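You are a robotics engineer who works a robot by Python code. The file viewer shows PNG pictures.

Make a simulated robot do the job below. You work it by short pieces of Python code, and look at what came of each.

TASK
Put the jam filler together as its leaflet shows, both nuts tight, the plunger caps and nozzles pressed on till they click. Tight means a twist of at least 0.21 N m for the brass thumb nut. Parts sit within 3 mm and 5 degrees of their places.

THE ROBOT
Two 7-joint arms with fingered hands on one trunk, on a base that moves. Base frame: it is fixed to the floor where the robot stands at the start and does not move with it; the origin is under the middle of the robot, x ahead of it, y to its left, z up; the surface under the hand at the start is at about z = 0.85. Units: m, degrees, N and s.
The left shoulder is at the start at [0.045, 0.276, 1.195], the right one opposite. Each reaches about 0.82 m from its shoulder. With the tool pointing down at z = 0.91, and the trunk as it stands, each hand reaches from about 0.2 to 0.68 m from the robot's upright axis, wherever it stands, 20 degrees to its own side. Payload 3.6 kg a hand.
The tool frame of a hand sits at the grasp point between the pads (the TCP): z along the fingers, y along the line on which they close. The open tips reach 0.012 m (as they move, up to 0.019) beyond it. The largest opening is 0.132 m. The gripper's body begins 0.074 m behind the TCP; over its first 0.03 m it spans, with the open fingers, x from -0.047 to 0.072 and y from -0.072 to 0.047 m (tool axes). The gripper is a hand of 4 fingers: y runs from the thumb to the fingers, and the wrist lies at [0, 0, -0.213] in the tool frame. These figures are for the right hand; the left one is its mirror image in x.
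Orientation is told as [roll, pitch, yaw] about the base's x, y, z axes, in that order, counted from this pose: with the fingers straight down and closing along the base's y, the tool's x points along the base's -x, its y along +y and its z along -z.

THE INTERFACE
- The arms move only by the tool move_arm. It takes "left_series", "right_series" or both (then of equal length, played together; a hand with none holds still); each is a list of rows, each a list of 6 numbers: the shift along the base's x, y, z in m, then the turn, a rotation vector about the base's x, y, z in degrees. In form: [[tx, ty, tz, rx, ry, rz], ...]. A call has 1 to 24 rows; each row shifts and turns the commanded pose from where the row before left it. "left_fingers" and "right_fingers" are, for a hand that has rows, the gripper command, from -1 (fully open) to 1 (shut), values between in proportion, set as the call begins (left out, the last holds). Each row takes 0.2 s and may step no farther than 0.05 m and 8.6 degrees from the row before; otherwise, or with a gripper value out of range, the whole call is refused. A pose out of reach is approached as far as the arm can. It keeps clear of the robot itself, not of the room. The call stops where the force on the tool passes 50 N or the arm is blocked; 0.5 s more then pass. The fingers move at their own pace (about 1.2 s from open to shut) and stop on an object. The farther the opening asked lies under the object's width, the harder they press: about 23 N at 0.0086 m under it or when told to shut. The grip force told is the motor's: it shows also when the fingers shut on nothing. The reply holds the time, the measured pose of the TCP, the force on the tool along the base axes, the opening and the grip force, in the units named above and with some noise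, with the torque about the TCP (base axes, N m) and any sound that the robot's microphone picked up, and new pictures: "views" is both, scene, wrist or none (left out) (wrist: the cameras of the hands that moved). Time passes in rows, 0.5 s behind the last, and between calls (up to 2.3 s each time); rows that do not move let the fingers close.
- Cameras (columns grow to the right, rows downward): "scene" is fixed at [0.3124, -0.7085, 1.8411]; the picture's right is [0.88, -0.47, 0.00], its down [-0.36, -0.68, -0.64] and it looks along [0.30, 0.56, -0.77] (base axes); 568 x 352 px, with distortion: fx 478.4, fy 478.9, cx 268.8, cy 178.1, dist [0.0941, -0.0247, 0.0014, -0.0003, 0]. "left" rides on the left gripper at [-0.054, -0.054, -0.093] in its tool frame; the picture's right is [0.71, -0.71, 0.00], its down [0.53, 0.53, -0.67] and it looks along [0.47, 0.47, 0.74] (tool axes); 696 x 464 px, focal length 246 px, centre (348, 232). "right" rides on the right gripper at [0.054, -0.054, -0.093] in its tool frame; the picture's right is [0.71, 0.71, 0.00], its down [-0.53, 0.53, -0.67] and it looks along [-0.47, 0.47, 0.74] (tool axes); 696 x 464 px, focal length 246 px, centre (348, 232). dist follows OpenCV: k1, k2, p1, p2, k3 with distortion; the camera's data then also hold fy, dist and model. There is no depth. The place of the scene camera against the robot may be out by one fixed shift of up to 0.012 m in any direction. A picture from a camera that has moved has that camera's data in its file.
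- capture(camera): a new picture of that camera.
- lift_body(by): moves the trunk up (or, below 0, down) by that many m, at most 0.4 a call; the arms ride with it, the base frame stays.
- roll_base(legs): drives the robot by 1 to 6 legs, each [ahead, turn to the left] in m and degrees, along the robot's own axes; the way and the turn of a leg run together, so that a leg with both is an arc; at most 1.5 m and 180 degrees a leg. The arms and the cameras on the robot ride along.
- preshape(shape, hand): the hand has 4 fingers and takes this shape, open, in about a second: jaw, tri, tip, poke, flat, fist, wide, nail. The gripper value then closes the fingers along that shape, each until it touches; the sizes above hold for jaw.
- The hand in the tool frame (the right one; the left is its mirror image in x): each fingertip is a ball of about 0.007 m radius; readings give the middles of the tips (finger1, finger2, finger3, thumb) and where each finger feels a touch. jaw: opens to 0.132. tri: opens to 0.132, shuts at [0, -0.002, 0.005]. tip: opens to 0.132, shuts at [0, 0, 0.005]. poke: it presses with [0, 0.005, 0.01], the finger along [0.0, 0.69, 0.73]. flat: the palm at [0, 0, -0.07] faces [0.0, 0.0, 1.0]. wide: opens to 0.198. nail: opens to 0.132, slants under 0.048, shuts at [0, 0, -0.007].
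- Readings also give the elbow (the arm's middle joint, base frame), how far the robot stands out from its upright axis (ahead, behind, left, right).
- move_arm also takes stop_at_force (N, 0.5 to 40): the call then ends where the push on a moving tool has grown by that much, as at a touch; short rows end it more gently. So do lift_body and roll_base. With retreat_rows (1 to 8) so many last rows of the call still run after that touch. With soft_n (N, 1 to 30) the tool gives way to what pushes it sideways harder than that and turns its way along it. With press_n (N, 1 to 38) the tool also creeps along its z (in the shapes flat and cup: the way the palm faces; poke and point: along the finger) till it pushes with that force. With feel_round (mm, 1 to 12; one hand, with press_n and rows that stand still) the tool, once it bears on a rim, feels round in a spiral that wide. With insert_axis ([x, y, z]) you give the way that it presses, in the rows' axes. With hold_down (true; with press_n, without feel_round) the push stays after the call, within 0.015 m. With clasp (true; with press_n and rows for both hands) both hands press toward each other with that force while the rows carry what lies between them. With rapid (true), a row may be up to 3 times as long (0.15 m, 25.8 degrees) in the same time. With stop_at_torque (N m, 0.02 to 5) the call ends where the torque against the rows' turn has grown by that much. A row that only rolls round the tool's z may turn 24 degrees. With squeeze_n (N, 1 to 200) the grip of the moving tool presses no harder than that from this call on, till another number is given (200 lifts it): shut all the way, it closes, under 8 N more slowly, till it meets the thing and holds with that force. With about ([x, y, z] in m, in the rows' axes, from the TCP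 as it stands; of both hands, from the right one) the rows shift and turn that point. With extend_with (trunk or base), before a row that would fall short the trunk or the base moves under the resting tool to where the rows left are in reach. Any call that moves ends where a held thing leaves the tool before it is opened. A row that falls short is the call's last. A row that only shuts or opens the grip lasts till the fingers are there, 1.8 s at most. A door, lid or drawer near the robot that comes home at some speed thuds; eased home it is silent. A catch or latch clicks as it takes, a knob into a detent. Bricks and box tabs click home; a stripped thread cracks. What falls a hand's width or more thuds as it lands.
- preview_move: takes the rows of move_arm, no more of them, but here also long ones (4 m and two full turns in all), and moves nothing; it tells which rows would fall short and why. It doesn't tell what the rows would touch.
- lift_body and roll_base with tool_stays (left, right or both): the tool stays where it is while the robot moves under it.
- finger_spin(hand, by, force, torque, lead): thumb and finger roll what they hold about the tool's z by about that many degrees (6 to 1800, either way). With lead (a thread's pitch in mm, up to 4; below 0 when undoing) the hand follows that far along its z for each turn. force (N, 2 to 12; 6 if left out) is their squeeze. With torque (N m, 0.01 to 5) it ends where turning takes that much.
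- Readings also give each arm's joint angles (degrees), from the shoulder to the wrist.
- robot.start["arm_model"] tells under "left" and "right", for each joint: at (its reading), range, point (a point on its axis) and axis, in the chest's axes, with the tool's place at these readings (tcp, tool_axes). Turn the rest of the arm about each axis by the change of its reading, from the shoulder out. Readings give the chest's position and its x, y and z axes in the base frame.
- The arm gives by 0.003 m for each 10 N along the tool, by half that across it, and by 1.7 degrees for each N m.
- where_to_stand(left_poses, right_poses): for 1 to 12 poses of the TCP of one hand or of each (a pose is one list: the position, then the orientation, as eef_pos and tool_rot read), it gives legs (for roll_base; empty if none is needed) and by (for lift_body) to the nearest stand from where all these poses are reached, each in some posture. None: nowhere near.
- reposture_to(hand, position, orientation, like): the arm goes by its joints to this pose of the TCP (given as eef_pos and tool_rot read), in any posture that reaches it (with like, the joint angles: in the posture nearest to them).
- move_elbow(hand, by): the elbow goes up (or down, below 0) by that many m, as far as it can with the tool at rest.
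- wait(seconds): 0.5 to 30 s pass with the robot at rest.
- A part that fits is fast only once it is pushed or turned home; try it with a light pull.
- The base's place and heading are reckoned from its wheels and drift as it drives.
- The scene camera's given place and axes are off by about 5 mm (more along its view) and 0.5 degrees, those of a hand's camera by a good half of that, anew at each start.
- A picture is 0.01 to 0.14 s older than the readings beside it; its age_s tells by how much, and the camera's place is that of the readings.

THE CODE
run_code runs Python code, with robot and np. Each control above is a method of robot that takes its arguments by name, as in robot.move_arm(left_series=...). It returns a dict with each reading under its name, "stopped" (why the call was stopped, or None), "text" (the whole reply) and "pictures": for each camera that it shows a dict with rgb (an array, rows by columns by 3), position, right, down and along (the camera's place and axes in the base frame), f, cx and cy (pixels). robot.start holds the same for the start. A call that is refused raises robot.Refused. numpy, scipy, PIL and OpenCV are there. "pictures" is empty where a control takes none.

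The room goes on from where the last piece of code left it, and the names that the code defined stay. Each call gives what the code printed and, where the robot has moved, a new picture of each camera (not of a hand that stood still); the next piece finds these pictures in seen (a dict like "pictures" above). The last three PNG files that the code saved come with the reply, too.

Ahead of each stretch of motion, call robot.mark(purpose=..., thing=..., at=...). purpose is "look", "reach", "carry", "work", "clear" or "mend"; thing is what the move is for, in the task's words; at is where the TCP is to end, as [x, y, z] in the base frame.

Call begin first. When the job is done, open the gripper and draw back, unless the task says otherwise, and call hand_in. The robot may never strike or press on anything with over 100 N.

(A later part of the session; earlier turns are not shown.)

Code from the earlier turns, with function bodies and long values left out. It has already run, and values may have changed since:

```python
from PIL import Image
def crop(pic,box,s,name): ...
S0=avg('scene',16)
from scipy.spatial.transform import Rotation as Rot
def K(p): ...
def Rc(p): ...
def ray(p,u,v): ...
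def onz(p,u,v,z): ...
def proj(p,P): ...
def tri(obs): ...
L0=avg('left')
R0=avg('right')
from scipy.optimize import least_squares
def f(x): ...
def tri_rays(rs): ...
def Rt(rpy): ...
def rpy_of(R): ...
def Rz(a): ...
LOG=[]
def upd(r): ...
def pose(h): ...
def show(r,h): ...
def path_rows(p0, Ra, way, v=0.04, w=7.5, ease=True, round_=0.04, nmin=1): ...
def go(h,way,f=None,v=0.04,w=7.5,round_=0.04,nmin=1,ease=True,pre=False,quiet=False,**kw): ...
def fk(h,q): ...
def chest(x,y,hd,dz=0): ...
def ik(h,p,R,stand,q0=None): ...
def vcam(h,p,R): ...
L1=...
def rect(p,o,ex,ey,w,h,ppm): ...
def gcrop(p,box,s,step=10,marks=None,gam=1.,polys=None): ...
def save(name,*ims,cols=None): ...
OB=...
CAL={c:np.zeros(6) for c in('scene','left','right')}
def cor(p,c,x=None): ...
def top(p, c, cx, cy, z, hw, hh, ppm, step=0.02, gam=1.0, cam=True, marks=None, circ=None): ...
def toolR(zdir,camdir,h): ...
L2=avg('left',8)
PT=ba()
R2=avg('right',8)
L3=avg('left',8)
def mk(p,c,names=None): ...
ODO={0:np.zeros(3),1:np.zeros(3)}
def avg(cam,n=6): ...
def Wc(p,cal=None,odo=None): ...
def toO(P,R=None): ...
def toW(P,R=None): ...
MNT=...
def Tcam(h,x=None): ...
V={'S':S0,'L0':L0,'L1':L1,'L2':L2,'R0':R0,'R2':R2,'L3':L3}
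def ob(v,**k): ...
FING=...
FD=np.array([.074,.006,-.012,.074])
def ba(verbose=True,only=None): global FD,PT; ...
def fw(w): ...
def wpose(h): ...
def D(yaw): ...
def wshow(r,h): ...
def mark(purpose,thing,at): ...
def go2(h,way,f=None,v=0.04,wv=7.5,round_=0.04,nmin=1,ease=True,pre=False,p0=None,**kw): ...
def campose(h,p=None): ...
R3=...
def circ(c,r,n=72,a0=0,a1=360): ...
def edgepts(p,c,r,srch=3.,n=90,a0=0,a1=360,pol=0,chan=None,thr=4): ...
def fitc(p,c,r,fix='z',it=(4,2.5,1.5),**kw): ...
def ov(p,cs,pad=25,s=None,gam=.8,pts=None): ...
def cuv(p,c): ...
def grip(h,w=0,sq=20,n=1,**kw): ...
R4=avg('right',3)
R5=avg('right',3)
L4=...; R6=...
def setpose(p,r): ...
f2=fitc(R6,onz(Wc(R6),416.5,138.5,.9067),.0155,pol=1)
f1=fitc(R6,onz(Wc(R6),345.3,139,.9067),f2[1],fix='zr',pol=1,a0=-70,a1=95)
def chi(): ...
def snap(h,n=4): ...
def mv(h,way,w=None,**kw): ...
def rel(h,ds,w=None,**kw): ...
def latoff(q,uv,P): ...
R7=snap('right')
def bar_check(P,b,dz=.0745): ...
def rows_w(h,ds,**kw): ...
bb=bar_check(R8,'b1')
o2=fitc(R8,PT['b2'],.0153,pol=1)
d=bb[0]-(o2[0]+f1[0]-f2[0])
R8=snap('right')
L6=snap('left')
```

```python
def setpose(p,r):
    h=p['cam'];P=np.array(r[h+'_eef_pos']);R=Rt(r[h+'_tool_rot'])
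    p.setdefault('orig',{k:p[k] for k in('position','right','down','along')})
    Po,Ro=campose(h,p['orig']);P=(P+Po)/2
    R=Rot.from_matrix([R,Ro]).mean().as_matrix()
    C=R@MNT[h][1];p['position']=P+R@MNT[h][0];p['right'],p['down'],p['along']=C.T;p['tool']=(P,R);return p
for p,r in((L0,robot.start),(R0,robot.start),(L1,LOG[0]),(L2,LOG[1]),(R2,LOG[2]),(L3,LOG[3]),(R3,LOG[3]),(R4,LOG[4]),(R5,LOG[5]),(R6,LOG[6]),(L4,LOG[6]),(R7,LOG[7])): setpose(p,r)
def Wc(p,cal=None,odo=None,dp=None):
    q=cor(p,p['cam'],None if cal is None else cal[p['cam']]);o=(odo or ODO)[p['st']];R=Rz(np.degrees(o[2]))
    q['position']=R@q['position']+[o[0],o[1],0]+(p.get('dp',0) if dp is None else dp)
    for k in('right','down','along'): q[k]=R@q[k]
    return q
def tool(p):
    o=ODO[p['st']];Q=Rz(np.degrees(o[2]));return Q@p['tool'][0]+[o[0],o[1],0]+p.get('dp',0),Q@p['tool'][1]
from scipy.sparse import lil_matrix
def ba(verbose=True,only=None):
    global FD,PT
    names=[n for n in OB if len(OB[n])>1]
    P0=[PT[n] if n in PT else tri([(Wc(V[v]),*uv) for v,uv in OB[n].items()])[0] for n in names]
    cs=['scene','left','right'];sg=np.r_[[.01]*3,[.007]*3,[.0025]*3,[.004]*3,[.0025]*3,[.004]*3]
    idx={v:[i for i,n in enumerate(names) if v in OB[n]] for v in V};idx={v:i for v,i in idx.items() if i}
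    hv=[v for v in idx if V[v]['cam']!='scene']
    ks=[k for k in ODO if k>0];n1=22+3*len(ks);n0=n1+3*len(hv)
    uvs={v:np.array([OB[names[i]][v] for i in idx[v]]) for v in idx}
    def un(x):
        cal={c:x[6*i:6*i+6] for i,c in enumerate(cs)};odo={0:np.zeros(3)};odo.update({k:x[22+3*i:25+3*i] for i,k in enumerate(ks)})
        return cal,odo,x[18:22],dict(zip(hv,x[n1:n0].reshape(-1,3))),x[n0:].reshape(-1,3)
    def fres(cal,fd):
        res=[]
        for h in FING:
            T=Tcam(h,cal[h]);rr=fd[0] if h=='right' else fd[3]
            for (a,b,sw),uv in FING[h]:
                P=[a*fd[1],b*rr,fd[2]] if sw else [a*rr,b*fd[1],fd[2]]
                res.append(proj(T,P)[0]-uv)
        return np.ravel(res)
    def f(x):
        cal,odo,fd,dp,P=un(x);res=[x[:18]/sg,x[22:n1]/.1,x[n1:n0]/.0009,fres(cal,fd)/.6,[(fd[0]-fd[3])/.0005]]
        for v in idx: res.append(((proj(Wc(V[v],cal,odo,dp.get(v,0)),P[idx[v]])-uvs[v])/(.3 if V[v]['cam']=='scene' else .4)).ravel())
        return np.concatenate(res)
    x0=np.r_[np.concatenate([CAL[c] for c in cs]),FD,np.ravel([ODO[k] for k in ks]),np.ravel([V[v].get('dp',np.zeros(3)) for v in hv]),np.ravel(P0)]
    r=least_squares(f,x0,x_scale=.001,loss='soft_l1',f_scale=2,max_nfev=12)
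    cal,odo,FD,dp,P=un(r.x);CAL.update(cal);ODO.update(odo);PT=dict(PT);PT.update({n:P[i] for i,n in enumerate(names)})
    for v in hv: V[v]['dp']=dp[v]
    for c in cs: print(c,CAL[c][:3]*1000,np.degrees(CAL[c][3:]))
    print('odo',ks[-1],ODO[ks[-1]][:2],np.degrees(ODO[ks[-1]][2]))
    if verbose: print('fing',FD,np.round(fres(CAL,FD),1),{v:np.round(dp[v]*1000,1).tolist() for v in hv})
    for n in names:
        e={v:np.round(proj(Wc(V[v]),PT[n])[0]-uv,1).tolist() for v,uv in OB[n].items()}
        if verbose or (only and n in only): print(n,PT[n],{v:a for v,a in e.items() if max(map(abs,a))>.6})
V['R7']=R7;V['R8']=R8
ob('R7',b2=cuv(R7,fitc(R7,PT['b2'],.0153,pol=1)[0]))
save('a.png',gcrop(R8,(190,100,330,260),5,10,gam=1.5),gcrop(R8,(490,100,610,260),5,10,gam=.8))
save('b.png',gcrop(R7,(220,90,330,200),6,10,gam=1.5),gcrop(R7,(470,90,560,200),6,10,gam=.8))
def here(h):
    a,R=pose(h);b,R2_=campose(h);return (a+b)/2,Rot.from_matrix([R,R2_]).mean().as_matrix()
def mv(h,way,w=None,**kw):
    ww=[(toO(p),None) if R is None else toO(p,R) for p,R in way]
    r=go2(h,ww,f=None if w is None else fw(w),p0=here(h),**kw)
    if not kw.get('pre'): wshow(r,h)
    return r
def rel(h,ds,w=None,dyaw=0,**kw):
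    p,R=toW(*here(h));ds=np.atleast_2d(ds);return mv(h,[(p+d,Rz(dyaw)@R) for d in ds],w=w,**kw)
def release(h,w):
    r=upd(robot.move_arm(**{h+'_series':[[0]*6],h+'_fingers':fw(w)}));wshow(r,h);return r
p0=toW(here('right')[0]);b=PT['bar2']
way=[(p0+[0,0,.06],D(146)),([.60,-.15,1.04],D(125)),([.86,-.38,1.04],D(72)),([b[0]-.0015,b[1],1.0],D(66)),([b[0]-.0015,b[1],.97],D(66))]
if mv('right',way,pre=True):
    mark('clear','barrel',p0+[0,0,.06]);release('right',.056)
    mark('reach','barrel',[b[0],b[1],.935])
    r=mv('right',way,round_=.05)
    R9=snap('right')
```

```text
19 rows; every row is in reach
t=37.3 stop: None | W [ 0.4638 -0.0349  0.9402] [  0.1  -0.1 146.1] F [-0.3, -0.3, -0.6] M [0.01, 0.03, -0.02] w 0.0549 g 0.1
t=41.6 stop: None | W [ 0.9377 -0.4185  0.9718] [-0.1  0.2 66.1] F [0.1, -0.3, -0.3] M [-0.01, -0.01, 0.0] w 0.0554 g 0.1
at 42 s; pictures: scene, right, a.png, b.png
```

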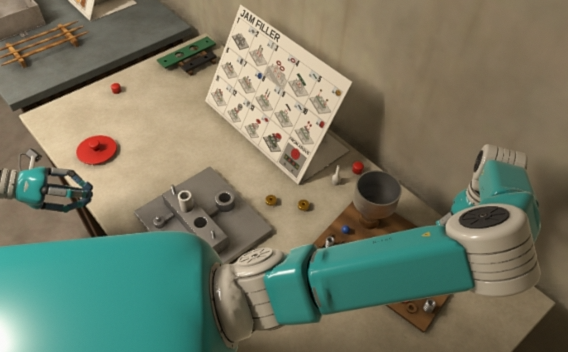

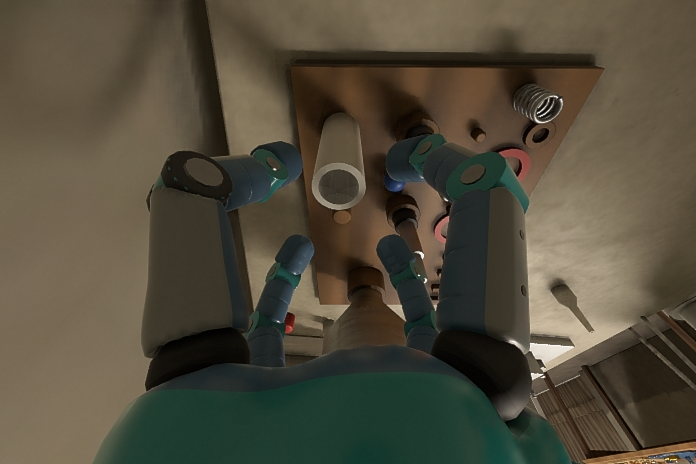

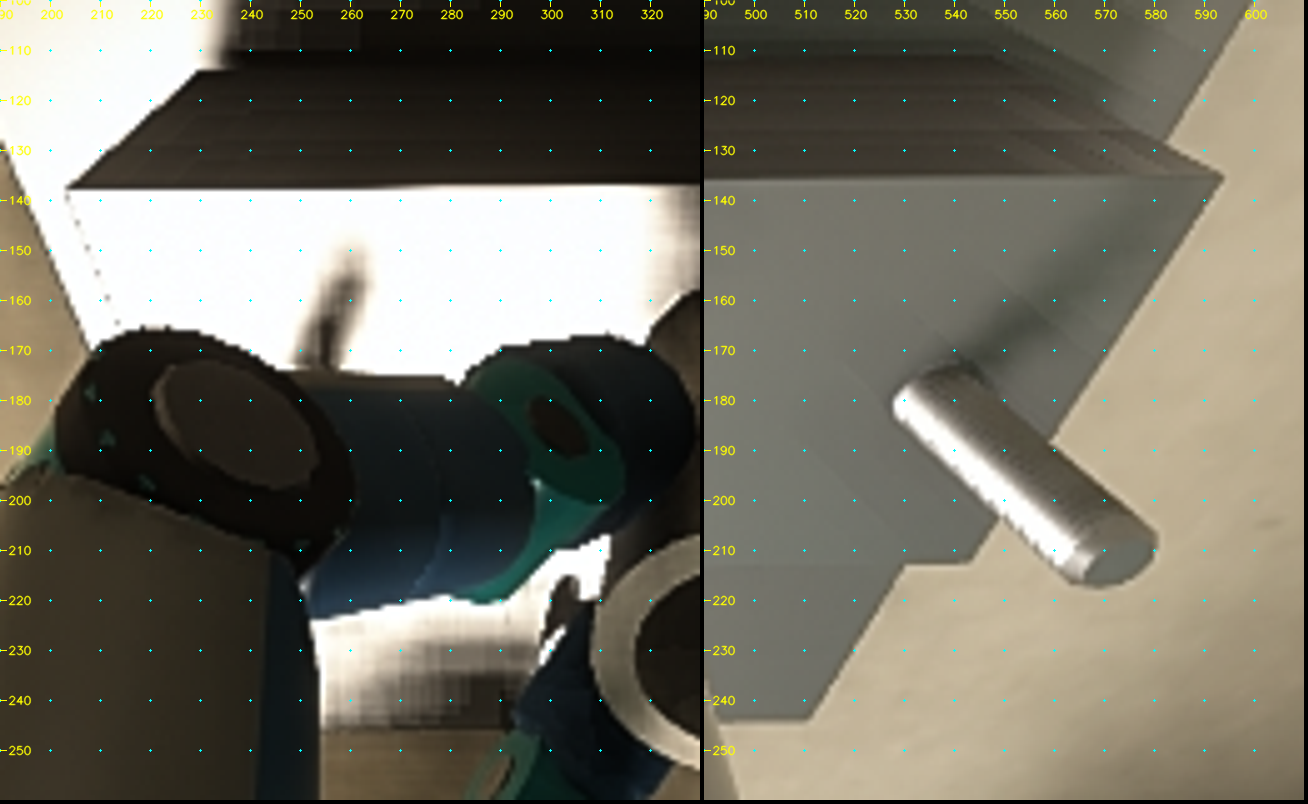

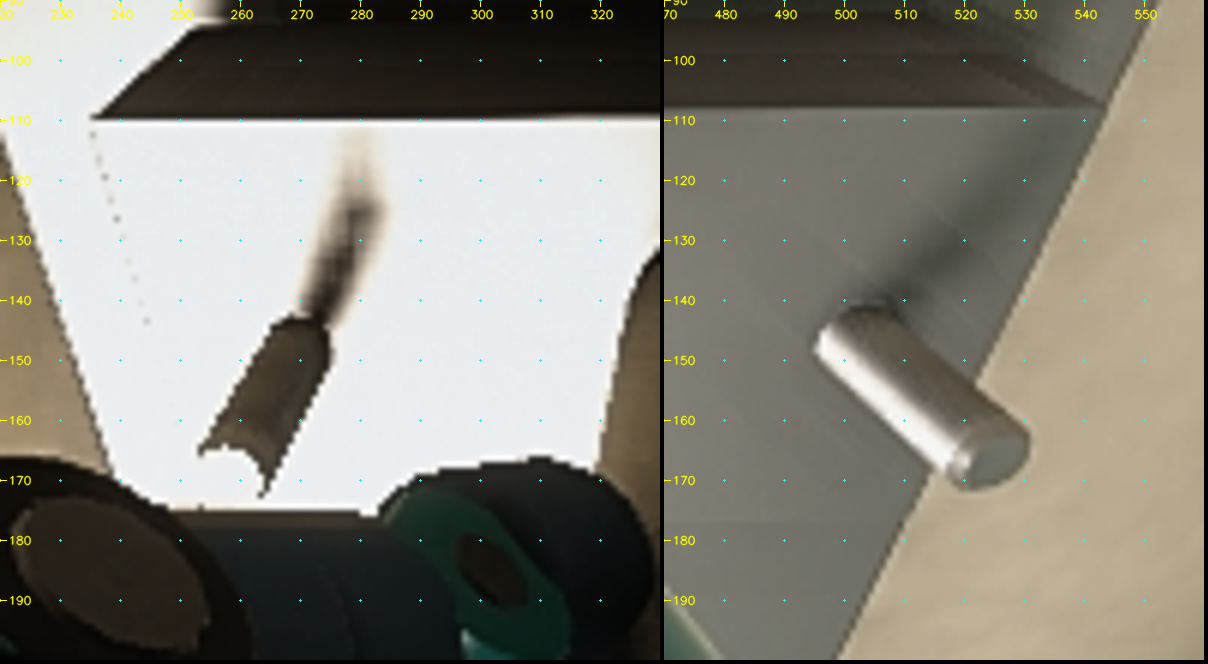

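```python
ob('R8',bBL=(202.5,137.7),bBR=(594,135.2),bFR=(543,212.7),pFR=(510.7,244.2),studR=(573.5,212))
ob('R7',bBL=(234.7,109.9),bBR=(543.8,107.7),studR=(524.8,166.6),studL=(258.3,169))
V['R9']=R9
def fit2(P,c,ri,ro,**kw):
    a=fitc(P,c,ro,pol=-1,it=(8,4,2,1.5),**kw);b=fitc(P,a[0],ri,pol=1,**kw);k=(ri+ro)/(a[1]+b[1]);o=Wc(P)['position']
    c1=(a[0]+b[0])/2;return c1,o+(c1-o)*k,(round(a[1],5),round(b[1],5),a[2],b[2],a[3],b[3])
c=fit2(R9,onz(Wc(R9),338,186,.946),.0111,.0149);print(c)
ob('R9',bar2=cuv(R9,c[0]))
ba(False,['b1','b2','studL','studR','bBL','bBR','bar2','bar1','ring1','ring2'])
c=fit2(R9,PT['bar2'],.0111,.0149);t,Rr=tool(R9);print(c,t)
GOFF=np.array([-.0004,-.0014,0])
d=np.r_[c[0][:2],c[0][2]-.0105]-Rr@GOFF-t;print(d)
r=rel('right',[[d[0],d[1],-.012],d],v=.015,round_=.005)
R10=snap('right');c=fit2(R10,PT['bar2'],.0111,.0149);t,Rr=tool(R10);print(c,Rr.T@(c[0]-t),Rr.T@(c[1]-t))
```

```text
(array([ 0.9412, -0.4185,  0.946 ]), array([ 0.941 , -0.418 ,  0.9451]), (np.float64(0.01478), np.float64(0.01101), 88, 90, 0.06, 0.05))
scene [ 6.8457 -0.7473  1.694 ] [-0.5583  0.3976  0.5211]
left [1.5476 0.0637 0.6567] [ 0.0426  0.036  -0.1172]
right [1.7625 0.9572 3.4035] [-0.0396  0.0378  0.282 ]
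odo 1 [-0.0038  0.0038] -1.5299643884229717
studL [0.4531 0.02   0.9362] {}
b1 [ 0.4641 -0.033   0.9065] {}
b2 [ 0.4751 -0.0876  0.9064] {}
studR [ 0.4856 -0.1411  0.9364] {'S': [0.1, -0.8]}
bBR [ 0.5132 -0.1528  0.9053] {'R0': [-0.6, 0.7]}
ring1 [ 0.7932 -0.365   0.8638] {}
ring2 [ 0.7955 -0.4357  0.8639] {}
bar1 [ 0.9157 -0.3457  0.9443] {}
bar2 [ 0.942  -0.4161  0.9449] {}
bBL [0.4742 0.0419 0.905 ] {}
(array([ 0.942 , -0.4161,  0.9449]), array([ 0.942 , -0.4162,  0.9451]), (np.float64(0.01493), np.float64(0.01112), 88, 90, 0.06, 0.05)) [ 0.9389 -0.4167  0.9711]
[ 0.0016  0.0008 -0.0367]
t=42.6 stop: None | W [ 0.942  -0.4139  0.933 ] [-0.1  0.1 66.2] F [-0.3, 0.1, -0.2] M [0.03, 0.0, -0.02] w 0.0554 g 0.0
(array([ 0.9417, -0.4158,  0.9449]), array([ 0.9417, -0.4157,  0.9448]), (np.float64(0.01488), np.float64(0.01109), 89, 90, 0.04, 0.05)) [ 0.0021 -0.0004 -0.0122] [ 0.002  -0.0003 -0.0121]
at 43 s; pictures: scene, right
```

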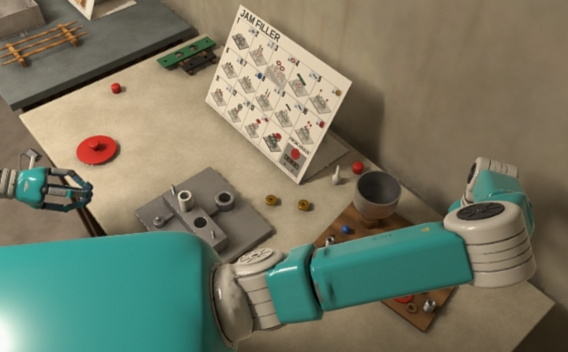

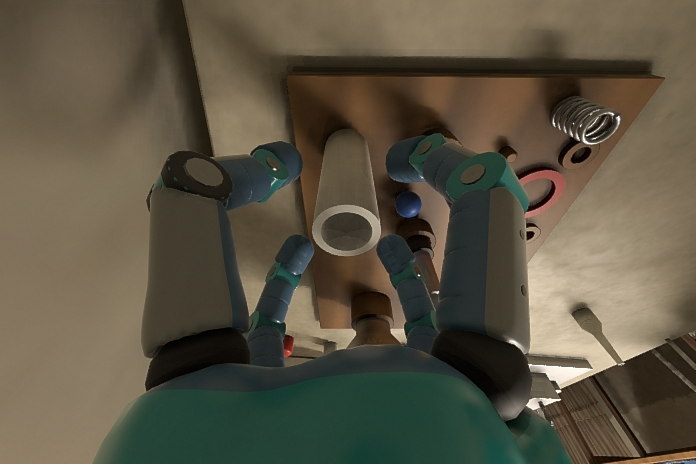

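```python
e=Rr.T@(c[0]-t)-GOFF;e[2]=0;d=Rr@e
r=rows_w('right',[d,[0,0,0],[0,0,0],[0,0,0]],w=0,squeeze_n=18)
if r['right_grip_force']<10: r=grip('right',0,18)
R11=snap('right');c=fit2(R11,PT['bar2'],.0111,.0149);t,Rr=tool(R11);print(c,Rr.T@(c[0]-t),Rr.T@(c[1]-t))
assert .022<r['right_gripper_width']<.031
p=toW(here('right')[0]);b=PT['b2']
way=[(p+[0,0,.06],D(66)),([.88,-.41,1.075],D(72)),([.62,-.2,1.06],D(125)),([b[0],b[1],1.03],D(146)),([b[0],b[1],.992],D(146))]
if mv('right',way,pre=True):
    mark('carry','barrel',[b[0],b[1],.94])
    r=mv('right',way,round_=.03)
    R12=snap('right');L7=snap('left')
    save('a.png',gcrop(R12,(240,100,480,270),4,10,gam=.8),gcrop(L7,(300,60,420,180),5,10,gam=.7))
```

```text
t=43.9 stop: None | W [ 0.9398 -0.4173  0.9337] [-0.1  0.1 66.2] F [0.1, 0.0, 0.0] M [-0.01, 0.04, 0.01] w 0.0255 g 0.1
    right_touch [[0.0145, 0.0002, 0.0054], [0.0004, 0.0159, 0.0054], [-0.0144, -0.0004, 0.0058], [0.0007, -0.0124, 0.0059]]
t=44.6 stop: None | W [ 0.9398 -0.4175  0.9335] [-0.1  0.1 66.2] F [0.0, 0.4, 1.0] M [-0.04, -0.01, -0.01] w 0.0244 g 18.0
    right_touch [[0.0139, 0.0004, 0.0045], [0.0, 0.0162, 0.0048], [-0.0145, 0.0003, 0.0053], [-0.0002, -0.0127, 0.0049]]
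(array([ 0.9378, -0.4144,  0.9449]), array([ 0.9384, -0.4159,  0.9466]), (np.float64(0.01523), np.float64(0.01132), 89, 90, 0.1, 0.09)) [-0.0013  0.0031 -0.0118] [-0.0002  0.002  -0.0135]
19 rows; every row is in reach
t=48.9 stop: None | W [ 0.475  -0.0853  0.9893] [  0.1   0.  145.8] F [-0.1, -0.8, -0.8] M [0.0, 0.02, 0.0] w 0.0243 g 17.9
    right_touch [[0.0146, 0.0007, 0.0039], [0.0006, 0.0164, 0.0041], [-0.0145, 0.0001, 0.0053], [-0.0003, -0.0123, 0.0048]]
at 49 s; pictures: scene, right, a.png
```

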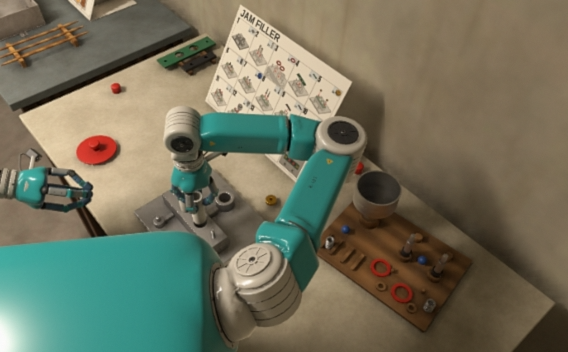

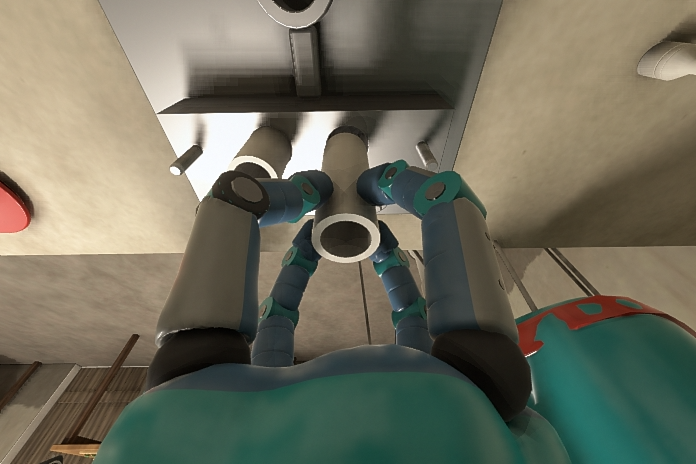

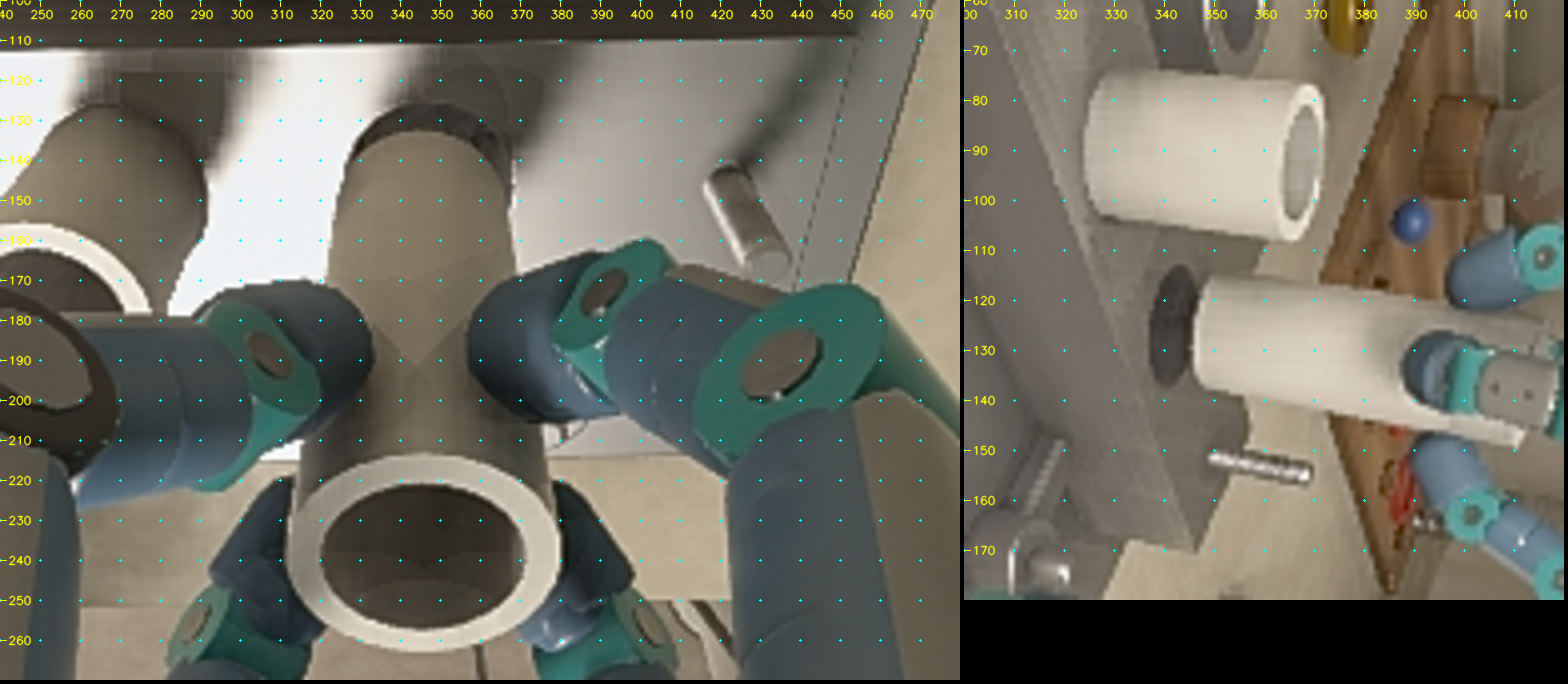

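```python
def azof(P,c): return np.degrees(np.arctan2(*(Wc(P)['position']-c)[1::-1]))
def arc(P,c,r,pol,span=70,it=(3,2,1.5),far=False,**kw):
    az=azof(P,np.array(c))+(180 if far else 0);return fitc(P,c,r,fix='zr',pol=pol,a0=az-span,a1=az+span,it=it,**kw)
def loc(P,**k):
    P['dp']=np.zeros(3);N=np.array([PT[n] for n in k]);U=np.array(list(k.values()))
    f=lambda x:np.r_[((proj(Wc(P,dp=x),N)-U)/.4).ravel(),x/.001]
    s=least_squares(f,np.zeros(3),x_scale=.001);P['dp']=s.x;print('dp',s.x*1000,'res',np.round(s.fun[:-3]*.4,1))
t,Rr=tool(R12);c=fit2(R12,t+[0,0,.0125],.0111,.0149);print(Rr.T@(c[1]-t))
bb=arc(R12,c[1]-[0,0,.0845],.0149,-1,it=(5,3,1.5));bo=arc(R12,PT['b2'],.0153,1,span=60,it=(3,2,1.5));print(bb,bo,'foot-bore',bb[0]-bo[0],'top-foot',c[1]-bb[0])
ql=Wc(L4);n1,e1=latoff(ql,(349,126.5),PT['b2']);n2,e2=latoff(ql,(341.6,125.1),PT['b2']);print(n1,e1-e2,n1@(bb[0]-bo[0]))
save('a.png',ov(R12,[bb[:2],bo[:2]]),gcrop(R12,(150,95,220,185),6),gcrop(R12,(400,95,470,185),6))
```

```text
[-0.0004  0.0016 -0.0136]
(array([ 0.4753, -0.0861,  0.9184]), 0.0149, 79, 0.06) (array([ 0.4754, -0.0873,  0.9064]), 0.0153, 87, 0.07) foot-bore [-0.0001  0.0012  0.012 ] top-foot [-0.0005 -0.0006  0.0845]
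[0.6249 0.7807 0.    ] -0.0002180959881373854 0.0008505604835014996
at 49 s; pictures: a.png
```

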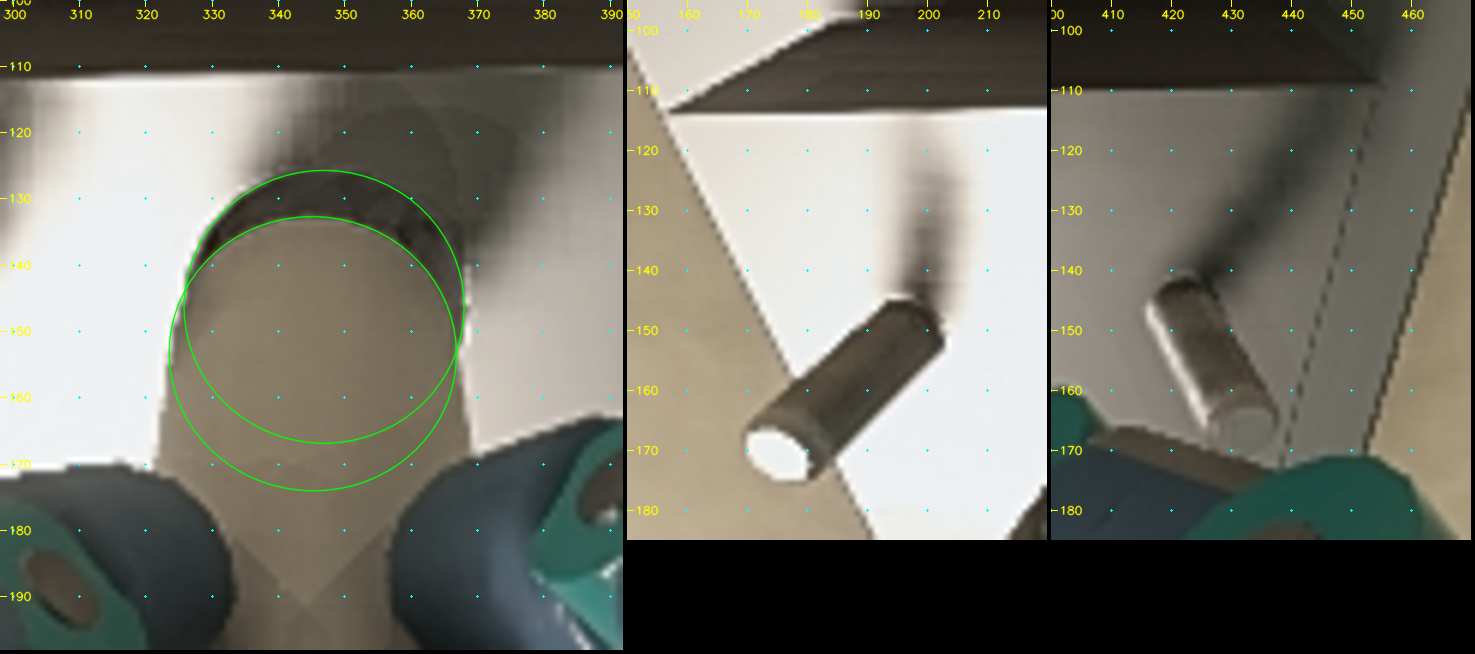

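```python
r=rows_w('right',[[.0004,-.001,-.004],[0,0,-.005]])
R13=snap('right');t,Rr=tool(R13);c=fit2(R13,t+[0,0,.0135],.0111,.0149)
bb=arc(R13,c[1]-[0,0,.0845],.0149,-1,it=(3,1.5));print(bb,t)
save('a.png',gcrop(R13,(310,110,380,170),9,gam=.8),gcrop(R13,(140,100,200,190),6),gcrop(R13,(410,100,480,190),6))
```

```text
t=49.6 stop: None | W [ 0.4767 -0.0878  0.9827] [  0.1   0.  145.8] F [-1.0, 0.7, 0.0] M [-0.01, 0.0, 0.0] w 0.0243 g 18.0
    right_touch [[0.0141, -0.0001, 0.004], [-0.0004, 0.0158, 0.0043], [-0.0149, 0.0002, 0.0053], [-0.0004, -0.0129, 0.0049]]
(array([ 0.4761, -0.0886,  0.9113]), 0.0149, 86, 0.06) [ 0.4768 -0.088   0.9822]
at 50 s; pictures: scene, right, a.png
```

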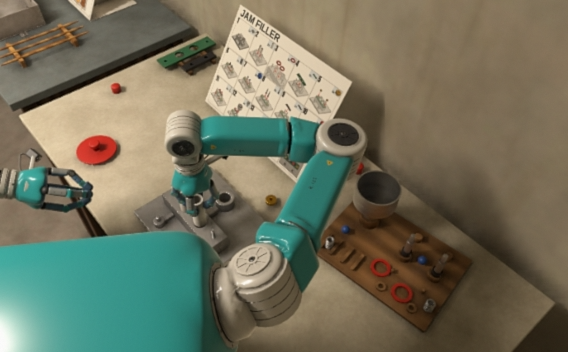

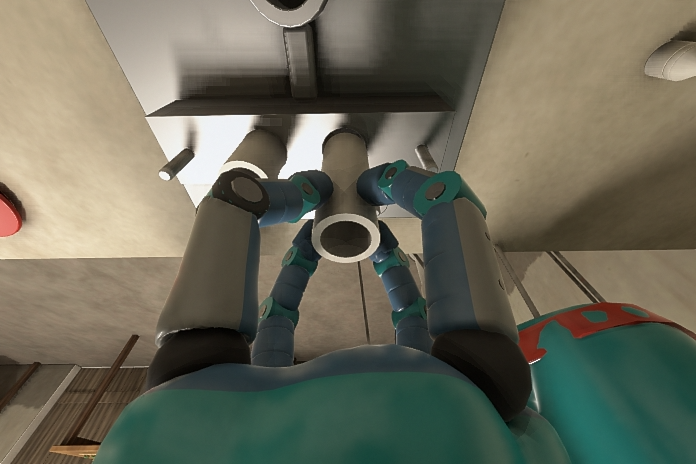

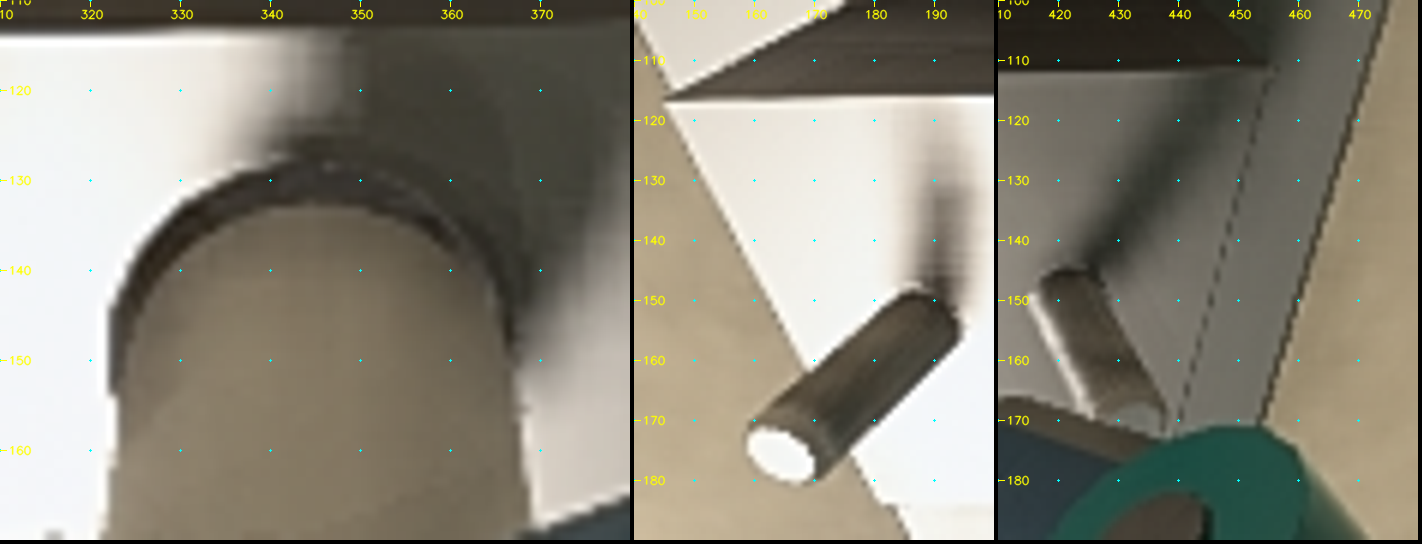

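```python
V['R12']=R12;V['R13']=R13
bo13=arc(R13,PT['b2'],.0153,1,span=75,it=(2.5,1.5));print(bo13)
ob('R12',bBL=(156.5,113.8),studL=(175,170.5),studR=(432.5,166.3),bBR=(455,109.2),b2=cuv(R12,bo[0]))
ob('R13',bBL=(144.7,116.7),studL=(164.4,175.7),bBR=(456,111.3),b2=cuv(R13,bo13[0]))
ba(False,['b1','b2','studL','studR','bBL','bBR']);print(R12['dp'],R13['dp'])
t,Rr=tool(R13);c=fit2(R13,t+[0,0,.0135],.0111,.0149)
bb=arc(R13,c[1]-[0,0,.0845],.0149,-1,it=(3,1.5));bo13=arc(R13,PT['b2'],.0153,1,span=75,it=(2.5,1.5));print(bb[0]-bo13[0],bb[0]-PT['b2'])
```

```text
(array([ 0.4765, -0.0874,  0.9064]), 0.0153, 54, 0.07)
scene [ 5.3239 -2.0442  3.7034] [-0.6034  0.4442  0.476 ]
left [1.6927 0.254  1.0593] [ 0.0777 -0.0363 -0.1328]
right [1.6172 1.0148 4.1642] [-0.0666  0.1025  0.3026]
odo 1 [-0.0038  0.0036] -1.454525516678985
studL [0.453  0.0202 0.9366] {}
b1 [ 0.464  -0.0326  0.9068] {}
b2 [ 0.4751 -0.087   0.9066] {}
studR [ 0.4856 -0.1403  0.9366] {'S': [0.1, -0.9]}
bBR [ 0.5132 -0.1524  0.9052] {'S': [-0.1, 0.7]}
bBL [0.4734 0.0425 0.9037] {}
[0.0001 0.0001 0.0002] [-0.0012  0.0002 -0.0007]
[-0.0008 -0.0012  0.0036] [-0.0007 -0.0012  0.0036]
at 50 s; pictures: none, as the robot has not moved
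```

```python
r=rows_w('right',[[.0008,.0011,-.001],[0,0,-.001],[0,0,-.003]]+[[0,0,-.005]]*9,stop_at_force=7)
R14=snap('right');L8=snap('left')
save('a.png',gcrop(R14,(280,110,480,270),4,10,gam=.8),gcrop(L8,(300,60,420,180),5,10,gam=.7))
```

```text
t=52.8 stop: stopped in row 12 (right hand): the force on the tool changed by as much as was asked; the commanded pose now lies on the row's line, as far along as the tool got | W [ 0.4774 -0.0864  0.9377] [  0.3   0.  145.7] F [0.5, -0.6, 2.7] M [-0.03, -0.01, 0.01] w 0.0243 g 17.9
   > stopped in row 12 (right hand): the force on the tool changed by as much as was asked; the commanded pose now lies on the row's line, as far along as the tool got
    right_touch [[0.0141, 0.0001, 0.0046], [0.0004, 0.0166, 0.0048], [-0.015, -0.0004, 0.0049], [-0.0003, -0.0135, 0.0058]]
at 53 s; pictures: scene, right, a.png
```

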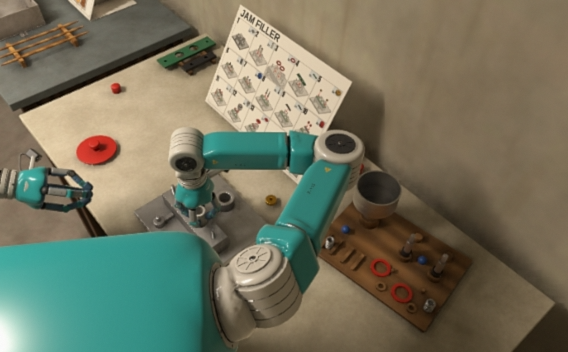

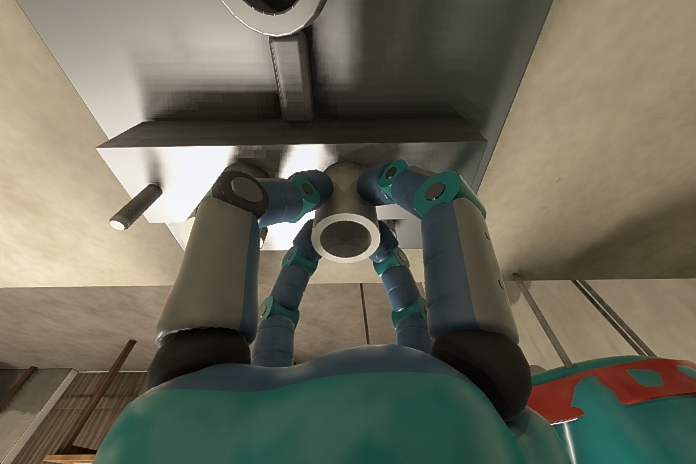

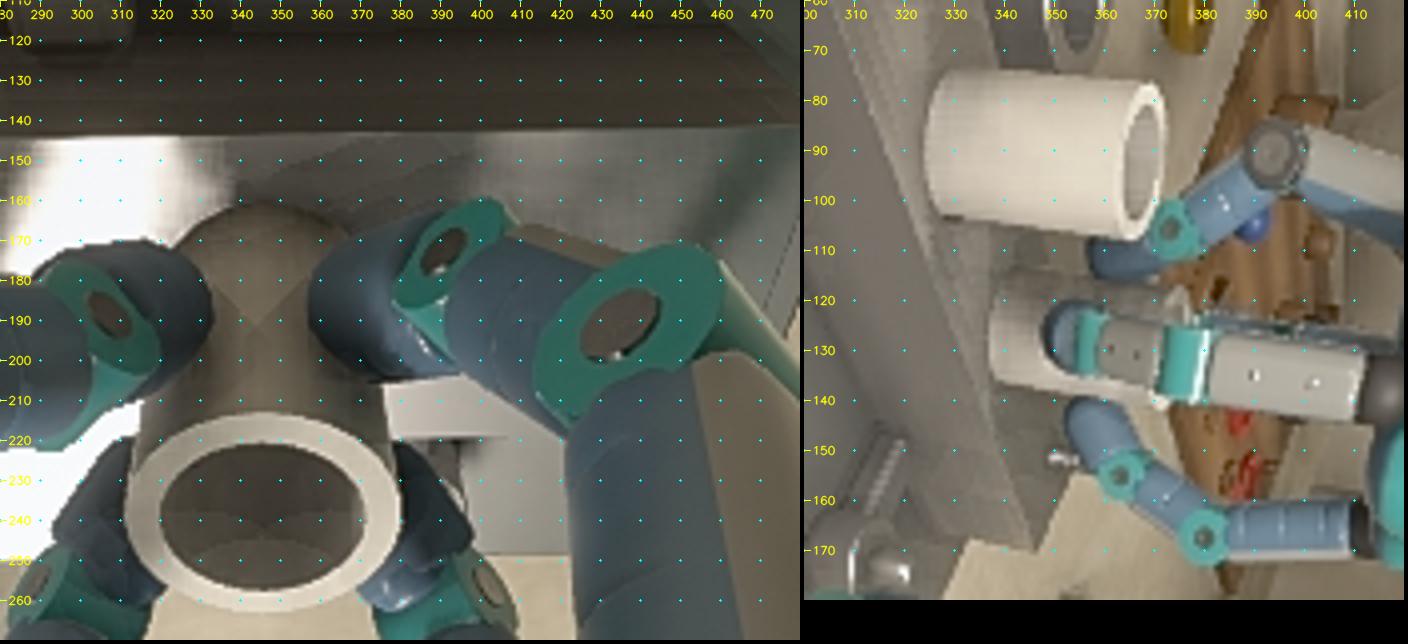

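```python
def topw(P,cx,cy,z,hw,hh,ppm,step=.01,**k): return top(Wc(P),None,cx,cy,z,hw,hh,ppm,step,**k)
save('a.png',topw(R4,.80,-.41,.865,.09,.08,4200,.02,gam=.7),topw(R10,.80,-.43,.865,.09,.08,4200,.02,gam=.7))
q=Wc(R4)
for dz in(.003,.004,.005,.006):
    print(dz,arc(R4,PT['ring2']-[0,0,dz],.0155,1,far=True,span=50,it=(1.5,1),chan=[-1,0,0])[0]-PT['ring2'])
save('b.png',gcrop(R4,(470,0,696,215),6,10,gam=.7,polys=[proj(q,circ(PT['ring2']-[0,0,dz],r)) for dz,r in((.004,.0155),(.004,.0222))]))
save('c.png',gcrop(L7,(380,90,520,200),8,10,gam=.8),gcrop(L8,(335,70,475,180),5,10,gam=.8))
```

```text
Traceback (most recent call last):
  File "code42", line 6, in <module>
    print(dz,arc(R4,PT['ring2']-[0,0,dz],.0155,1,far=True,span=50,it=(1.5,1),chan=[-1,0,0])[0]-PT['ring2'])
             ~~~^^^^^^^^^^^^^^^^^^^^^^^^^^^^^^^^^^^^^^^^^^^^^^^^^^^^^^^^^^^^^^^^^^^^^^^^^^^
  File "code38", line 4, in arc
    az=azof(P,np.array(c))+(180 if far else 0);return fitc(P,c,r,fix='zr',pol=pol,a0=az-span,a1=az+span,it=it,**kw)
                                                      ~~~~^^^^^^^^^^^^^^^^^^^^^^^^^^^^^^^^^^^^^^^^^^^^^^^^^^^^^^^^^
  File "code22", line 27, in fitc
    s=least_squares(f,[c[0],c[1],r] if fix=='z' else c if fix=='r' else c[:2],loss='cauchy',f_scale=.25,x_scale=.001);c,r=un(s.x)
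  File "code22", line 26, in f
    cc,rr=un(x);P=o+rays*((cc[2]-o[2])/rays[:,2])[:,None];return (np.linalg.norm(P[:,:2]-cc[:2],axis=1)-rr)*1000
                                       ~~~~^^^^^
IndexError: too many indices for array: array is 1-dimensional, but 2 were indexed
at 53 s; pictures: a.png
```

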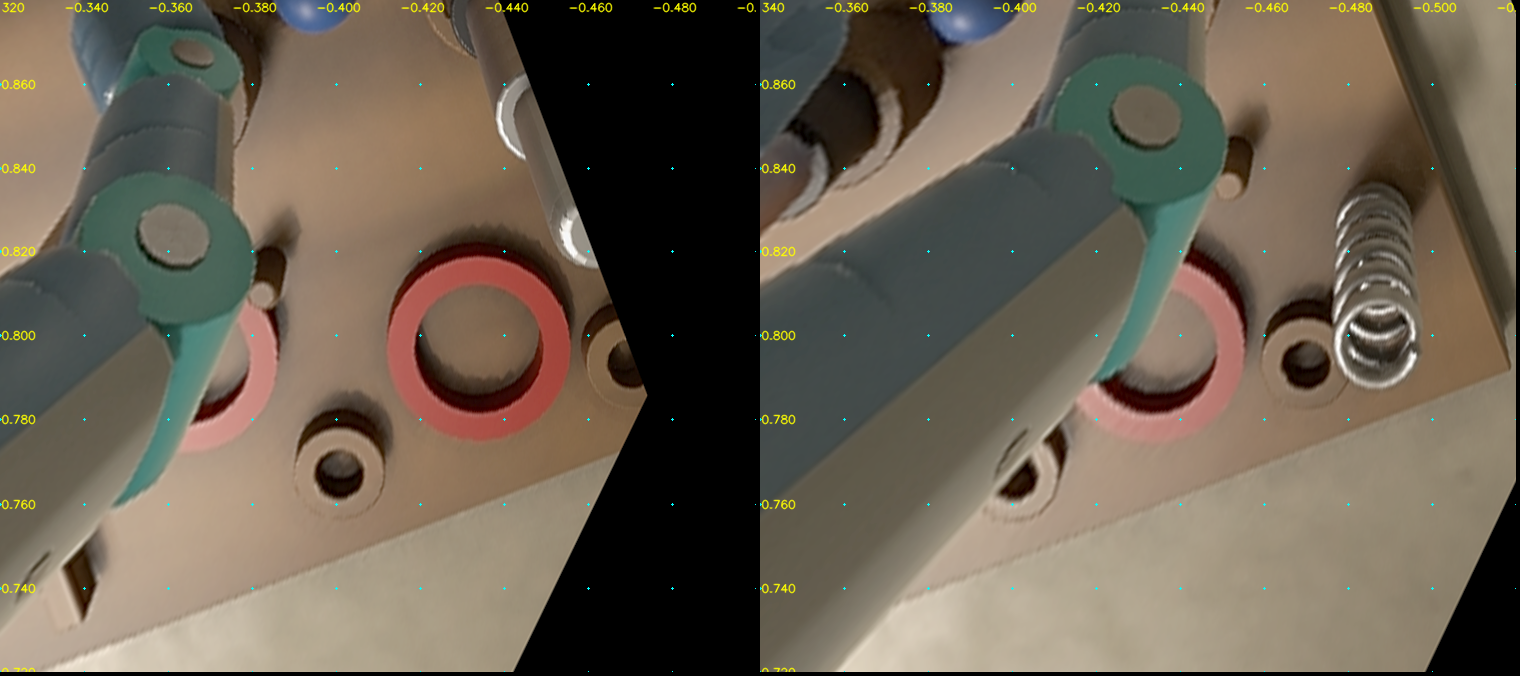

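```python
p0=toW(here('right')[0])
mark('clear','barrel',p0+[.02,-.01,.075]);release('right',.05)
r=mv('right',[(p0+[0,0,.045],D(146)),(p0+[.02,-.01,.075],D(160))],round_=.02)
mark('reach','sealing ring',[.793,-.364,.872])
r=upd(robot.preshape(shape='nail',hand='right'));wshow(r,'right');print(r['right_fingertips'])
R15=snap('right');L9=snap('left')
save('a.png',gcrop(L9,(300,0,600,240),4,20,gam=.8))
Image.fromarray(R15['rgb']).save('b.png')
```

```text
t=54.0 stop: None | W [ 0.478  -0.0862  0.9357] [  0.2   0.  145.8] F [0.6, 0.0, 0.5] M [-0.04, 0.02, 0.03] w 0.0499 g 0.0
t=55.5 stop: None | W [ 0.4975 -0.0965  1.0135] [ -0.2   0.1 160. ] F [0.1, 0.6, 0.3] M [-0.03, -0.01, 0.0] w 0.0503 g 0.1
t=56.4 stop: None | W [ 0.4974 -0.0967  1.0133] [ -0.2   0.1 159.9] F [0.6, 1.2, -0.1] M [0.02, 0.0, 0.0] w 0.1299 g 0.2
[[0.0923, 0.0005, -0.0063], [-0.0008, 0.0708, 0.0046], [-0.0926, 0.0007, -0.0056], [0.0003, -0.0717, 0.0063]]
at 56 s; pictures: scene, right, a.png, b.png
```

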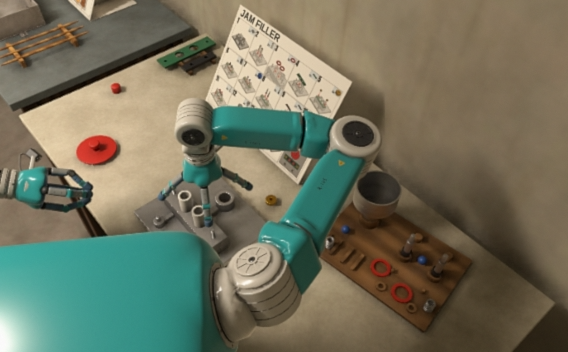

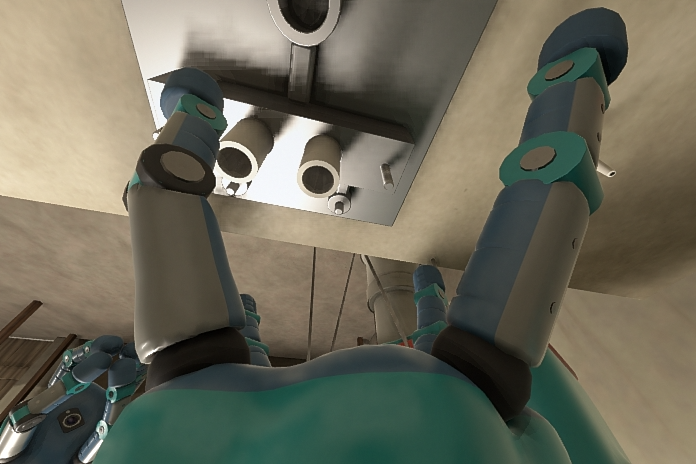

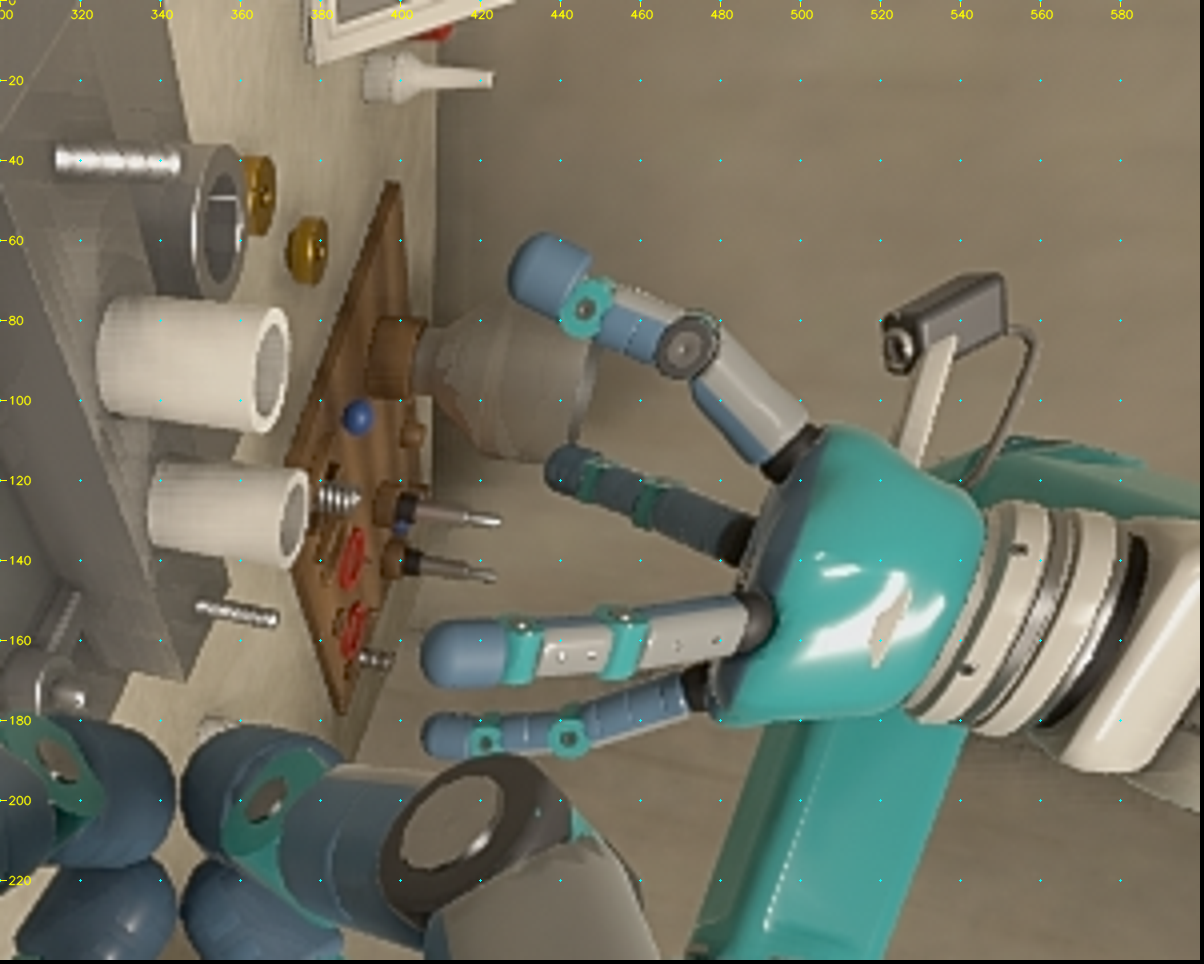

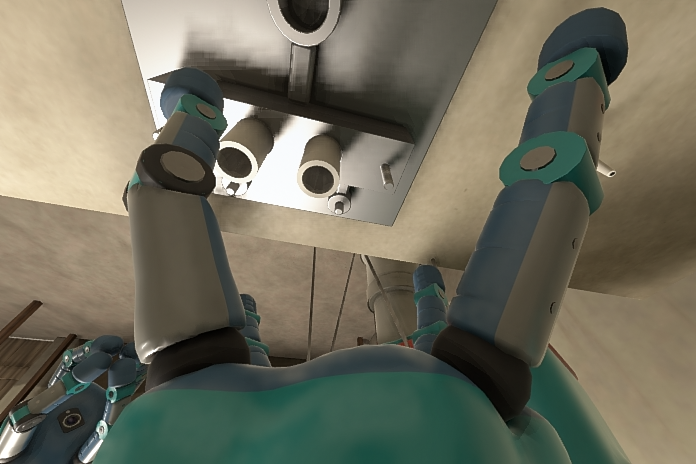

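```python
hp=tri([(Wc(S0),379,188.2),(Wc(L3),447.5,93)]);print(hp, fitc(S0,hp[0],.05,pol=-1))
PT['hop']=hp[0]
b=PT['ring1'];yw=290
way=[([.66,-.27,1.02],D(250)),([b[0]-.02,b[1]-.005,1.0],D(yw)),([b[0],b[1],.96],D(yw)),([b[0],b[1],.895],D(yw))]
def mv(h,way,w=None,**kw):
    ww=[(toO(p),None) if R is None else toO(p,R) for p,R in way]
    r=go2(h,ww,f=None if w is None else fw(w),p0=here(h),**kw)
    if not kw.get('pre'): wshow(r,h)
    return r
if mv('right',way,pre=True,wv=8.4):
    r=mv('right',way,w=.053,round_=.04,wv=8.4);print(r['right_fingertips'],r['right_joint angles'])
    R16=snap('right')
```

```text
(array([ 0.8496, -0.2468,  0.9921]), [[0.1, -1.0], [-0.8, 0.8]]) (array([ 0.847 , -0.2465,  0.9921]), np.float64(0.05118032148703186), 32, 0.12)
20 rows; every row is in reach
t=60.8 stop: None | W [ 0.7914 -0.3631  0.8959] [ -0.2  -0.2 -69.9] F [0.6, 0.4, 0.2] M [0.01, -0.02, -0.01] w 0.053 g 0.0
[[0.0959, 0.0006, -0.009], [-0.0001, 0.0321, -0.0046], [-0.0961, 0.0004, -0.0092], [0.001, -0.0338, -0.0045]] [41.4, 123.0, -81.1, 123.7, -80.8, 45.6, -123.1]
at 61 s; pictures: scene, right
```

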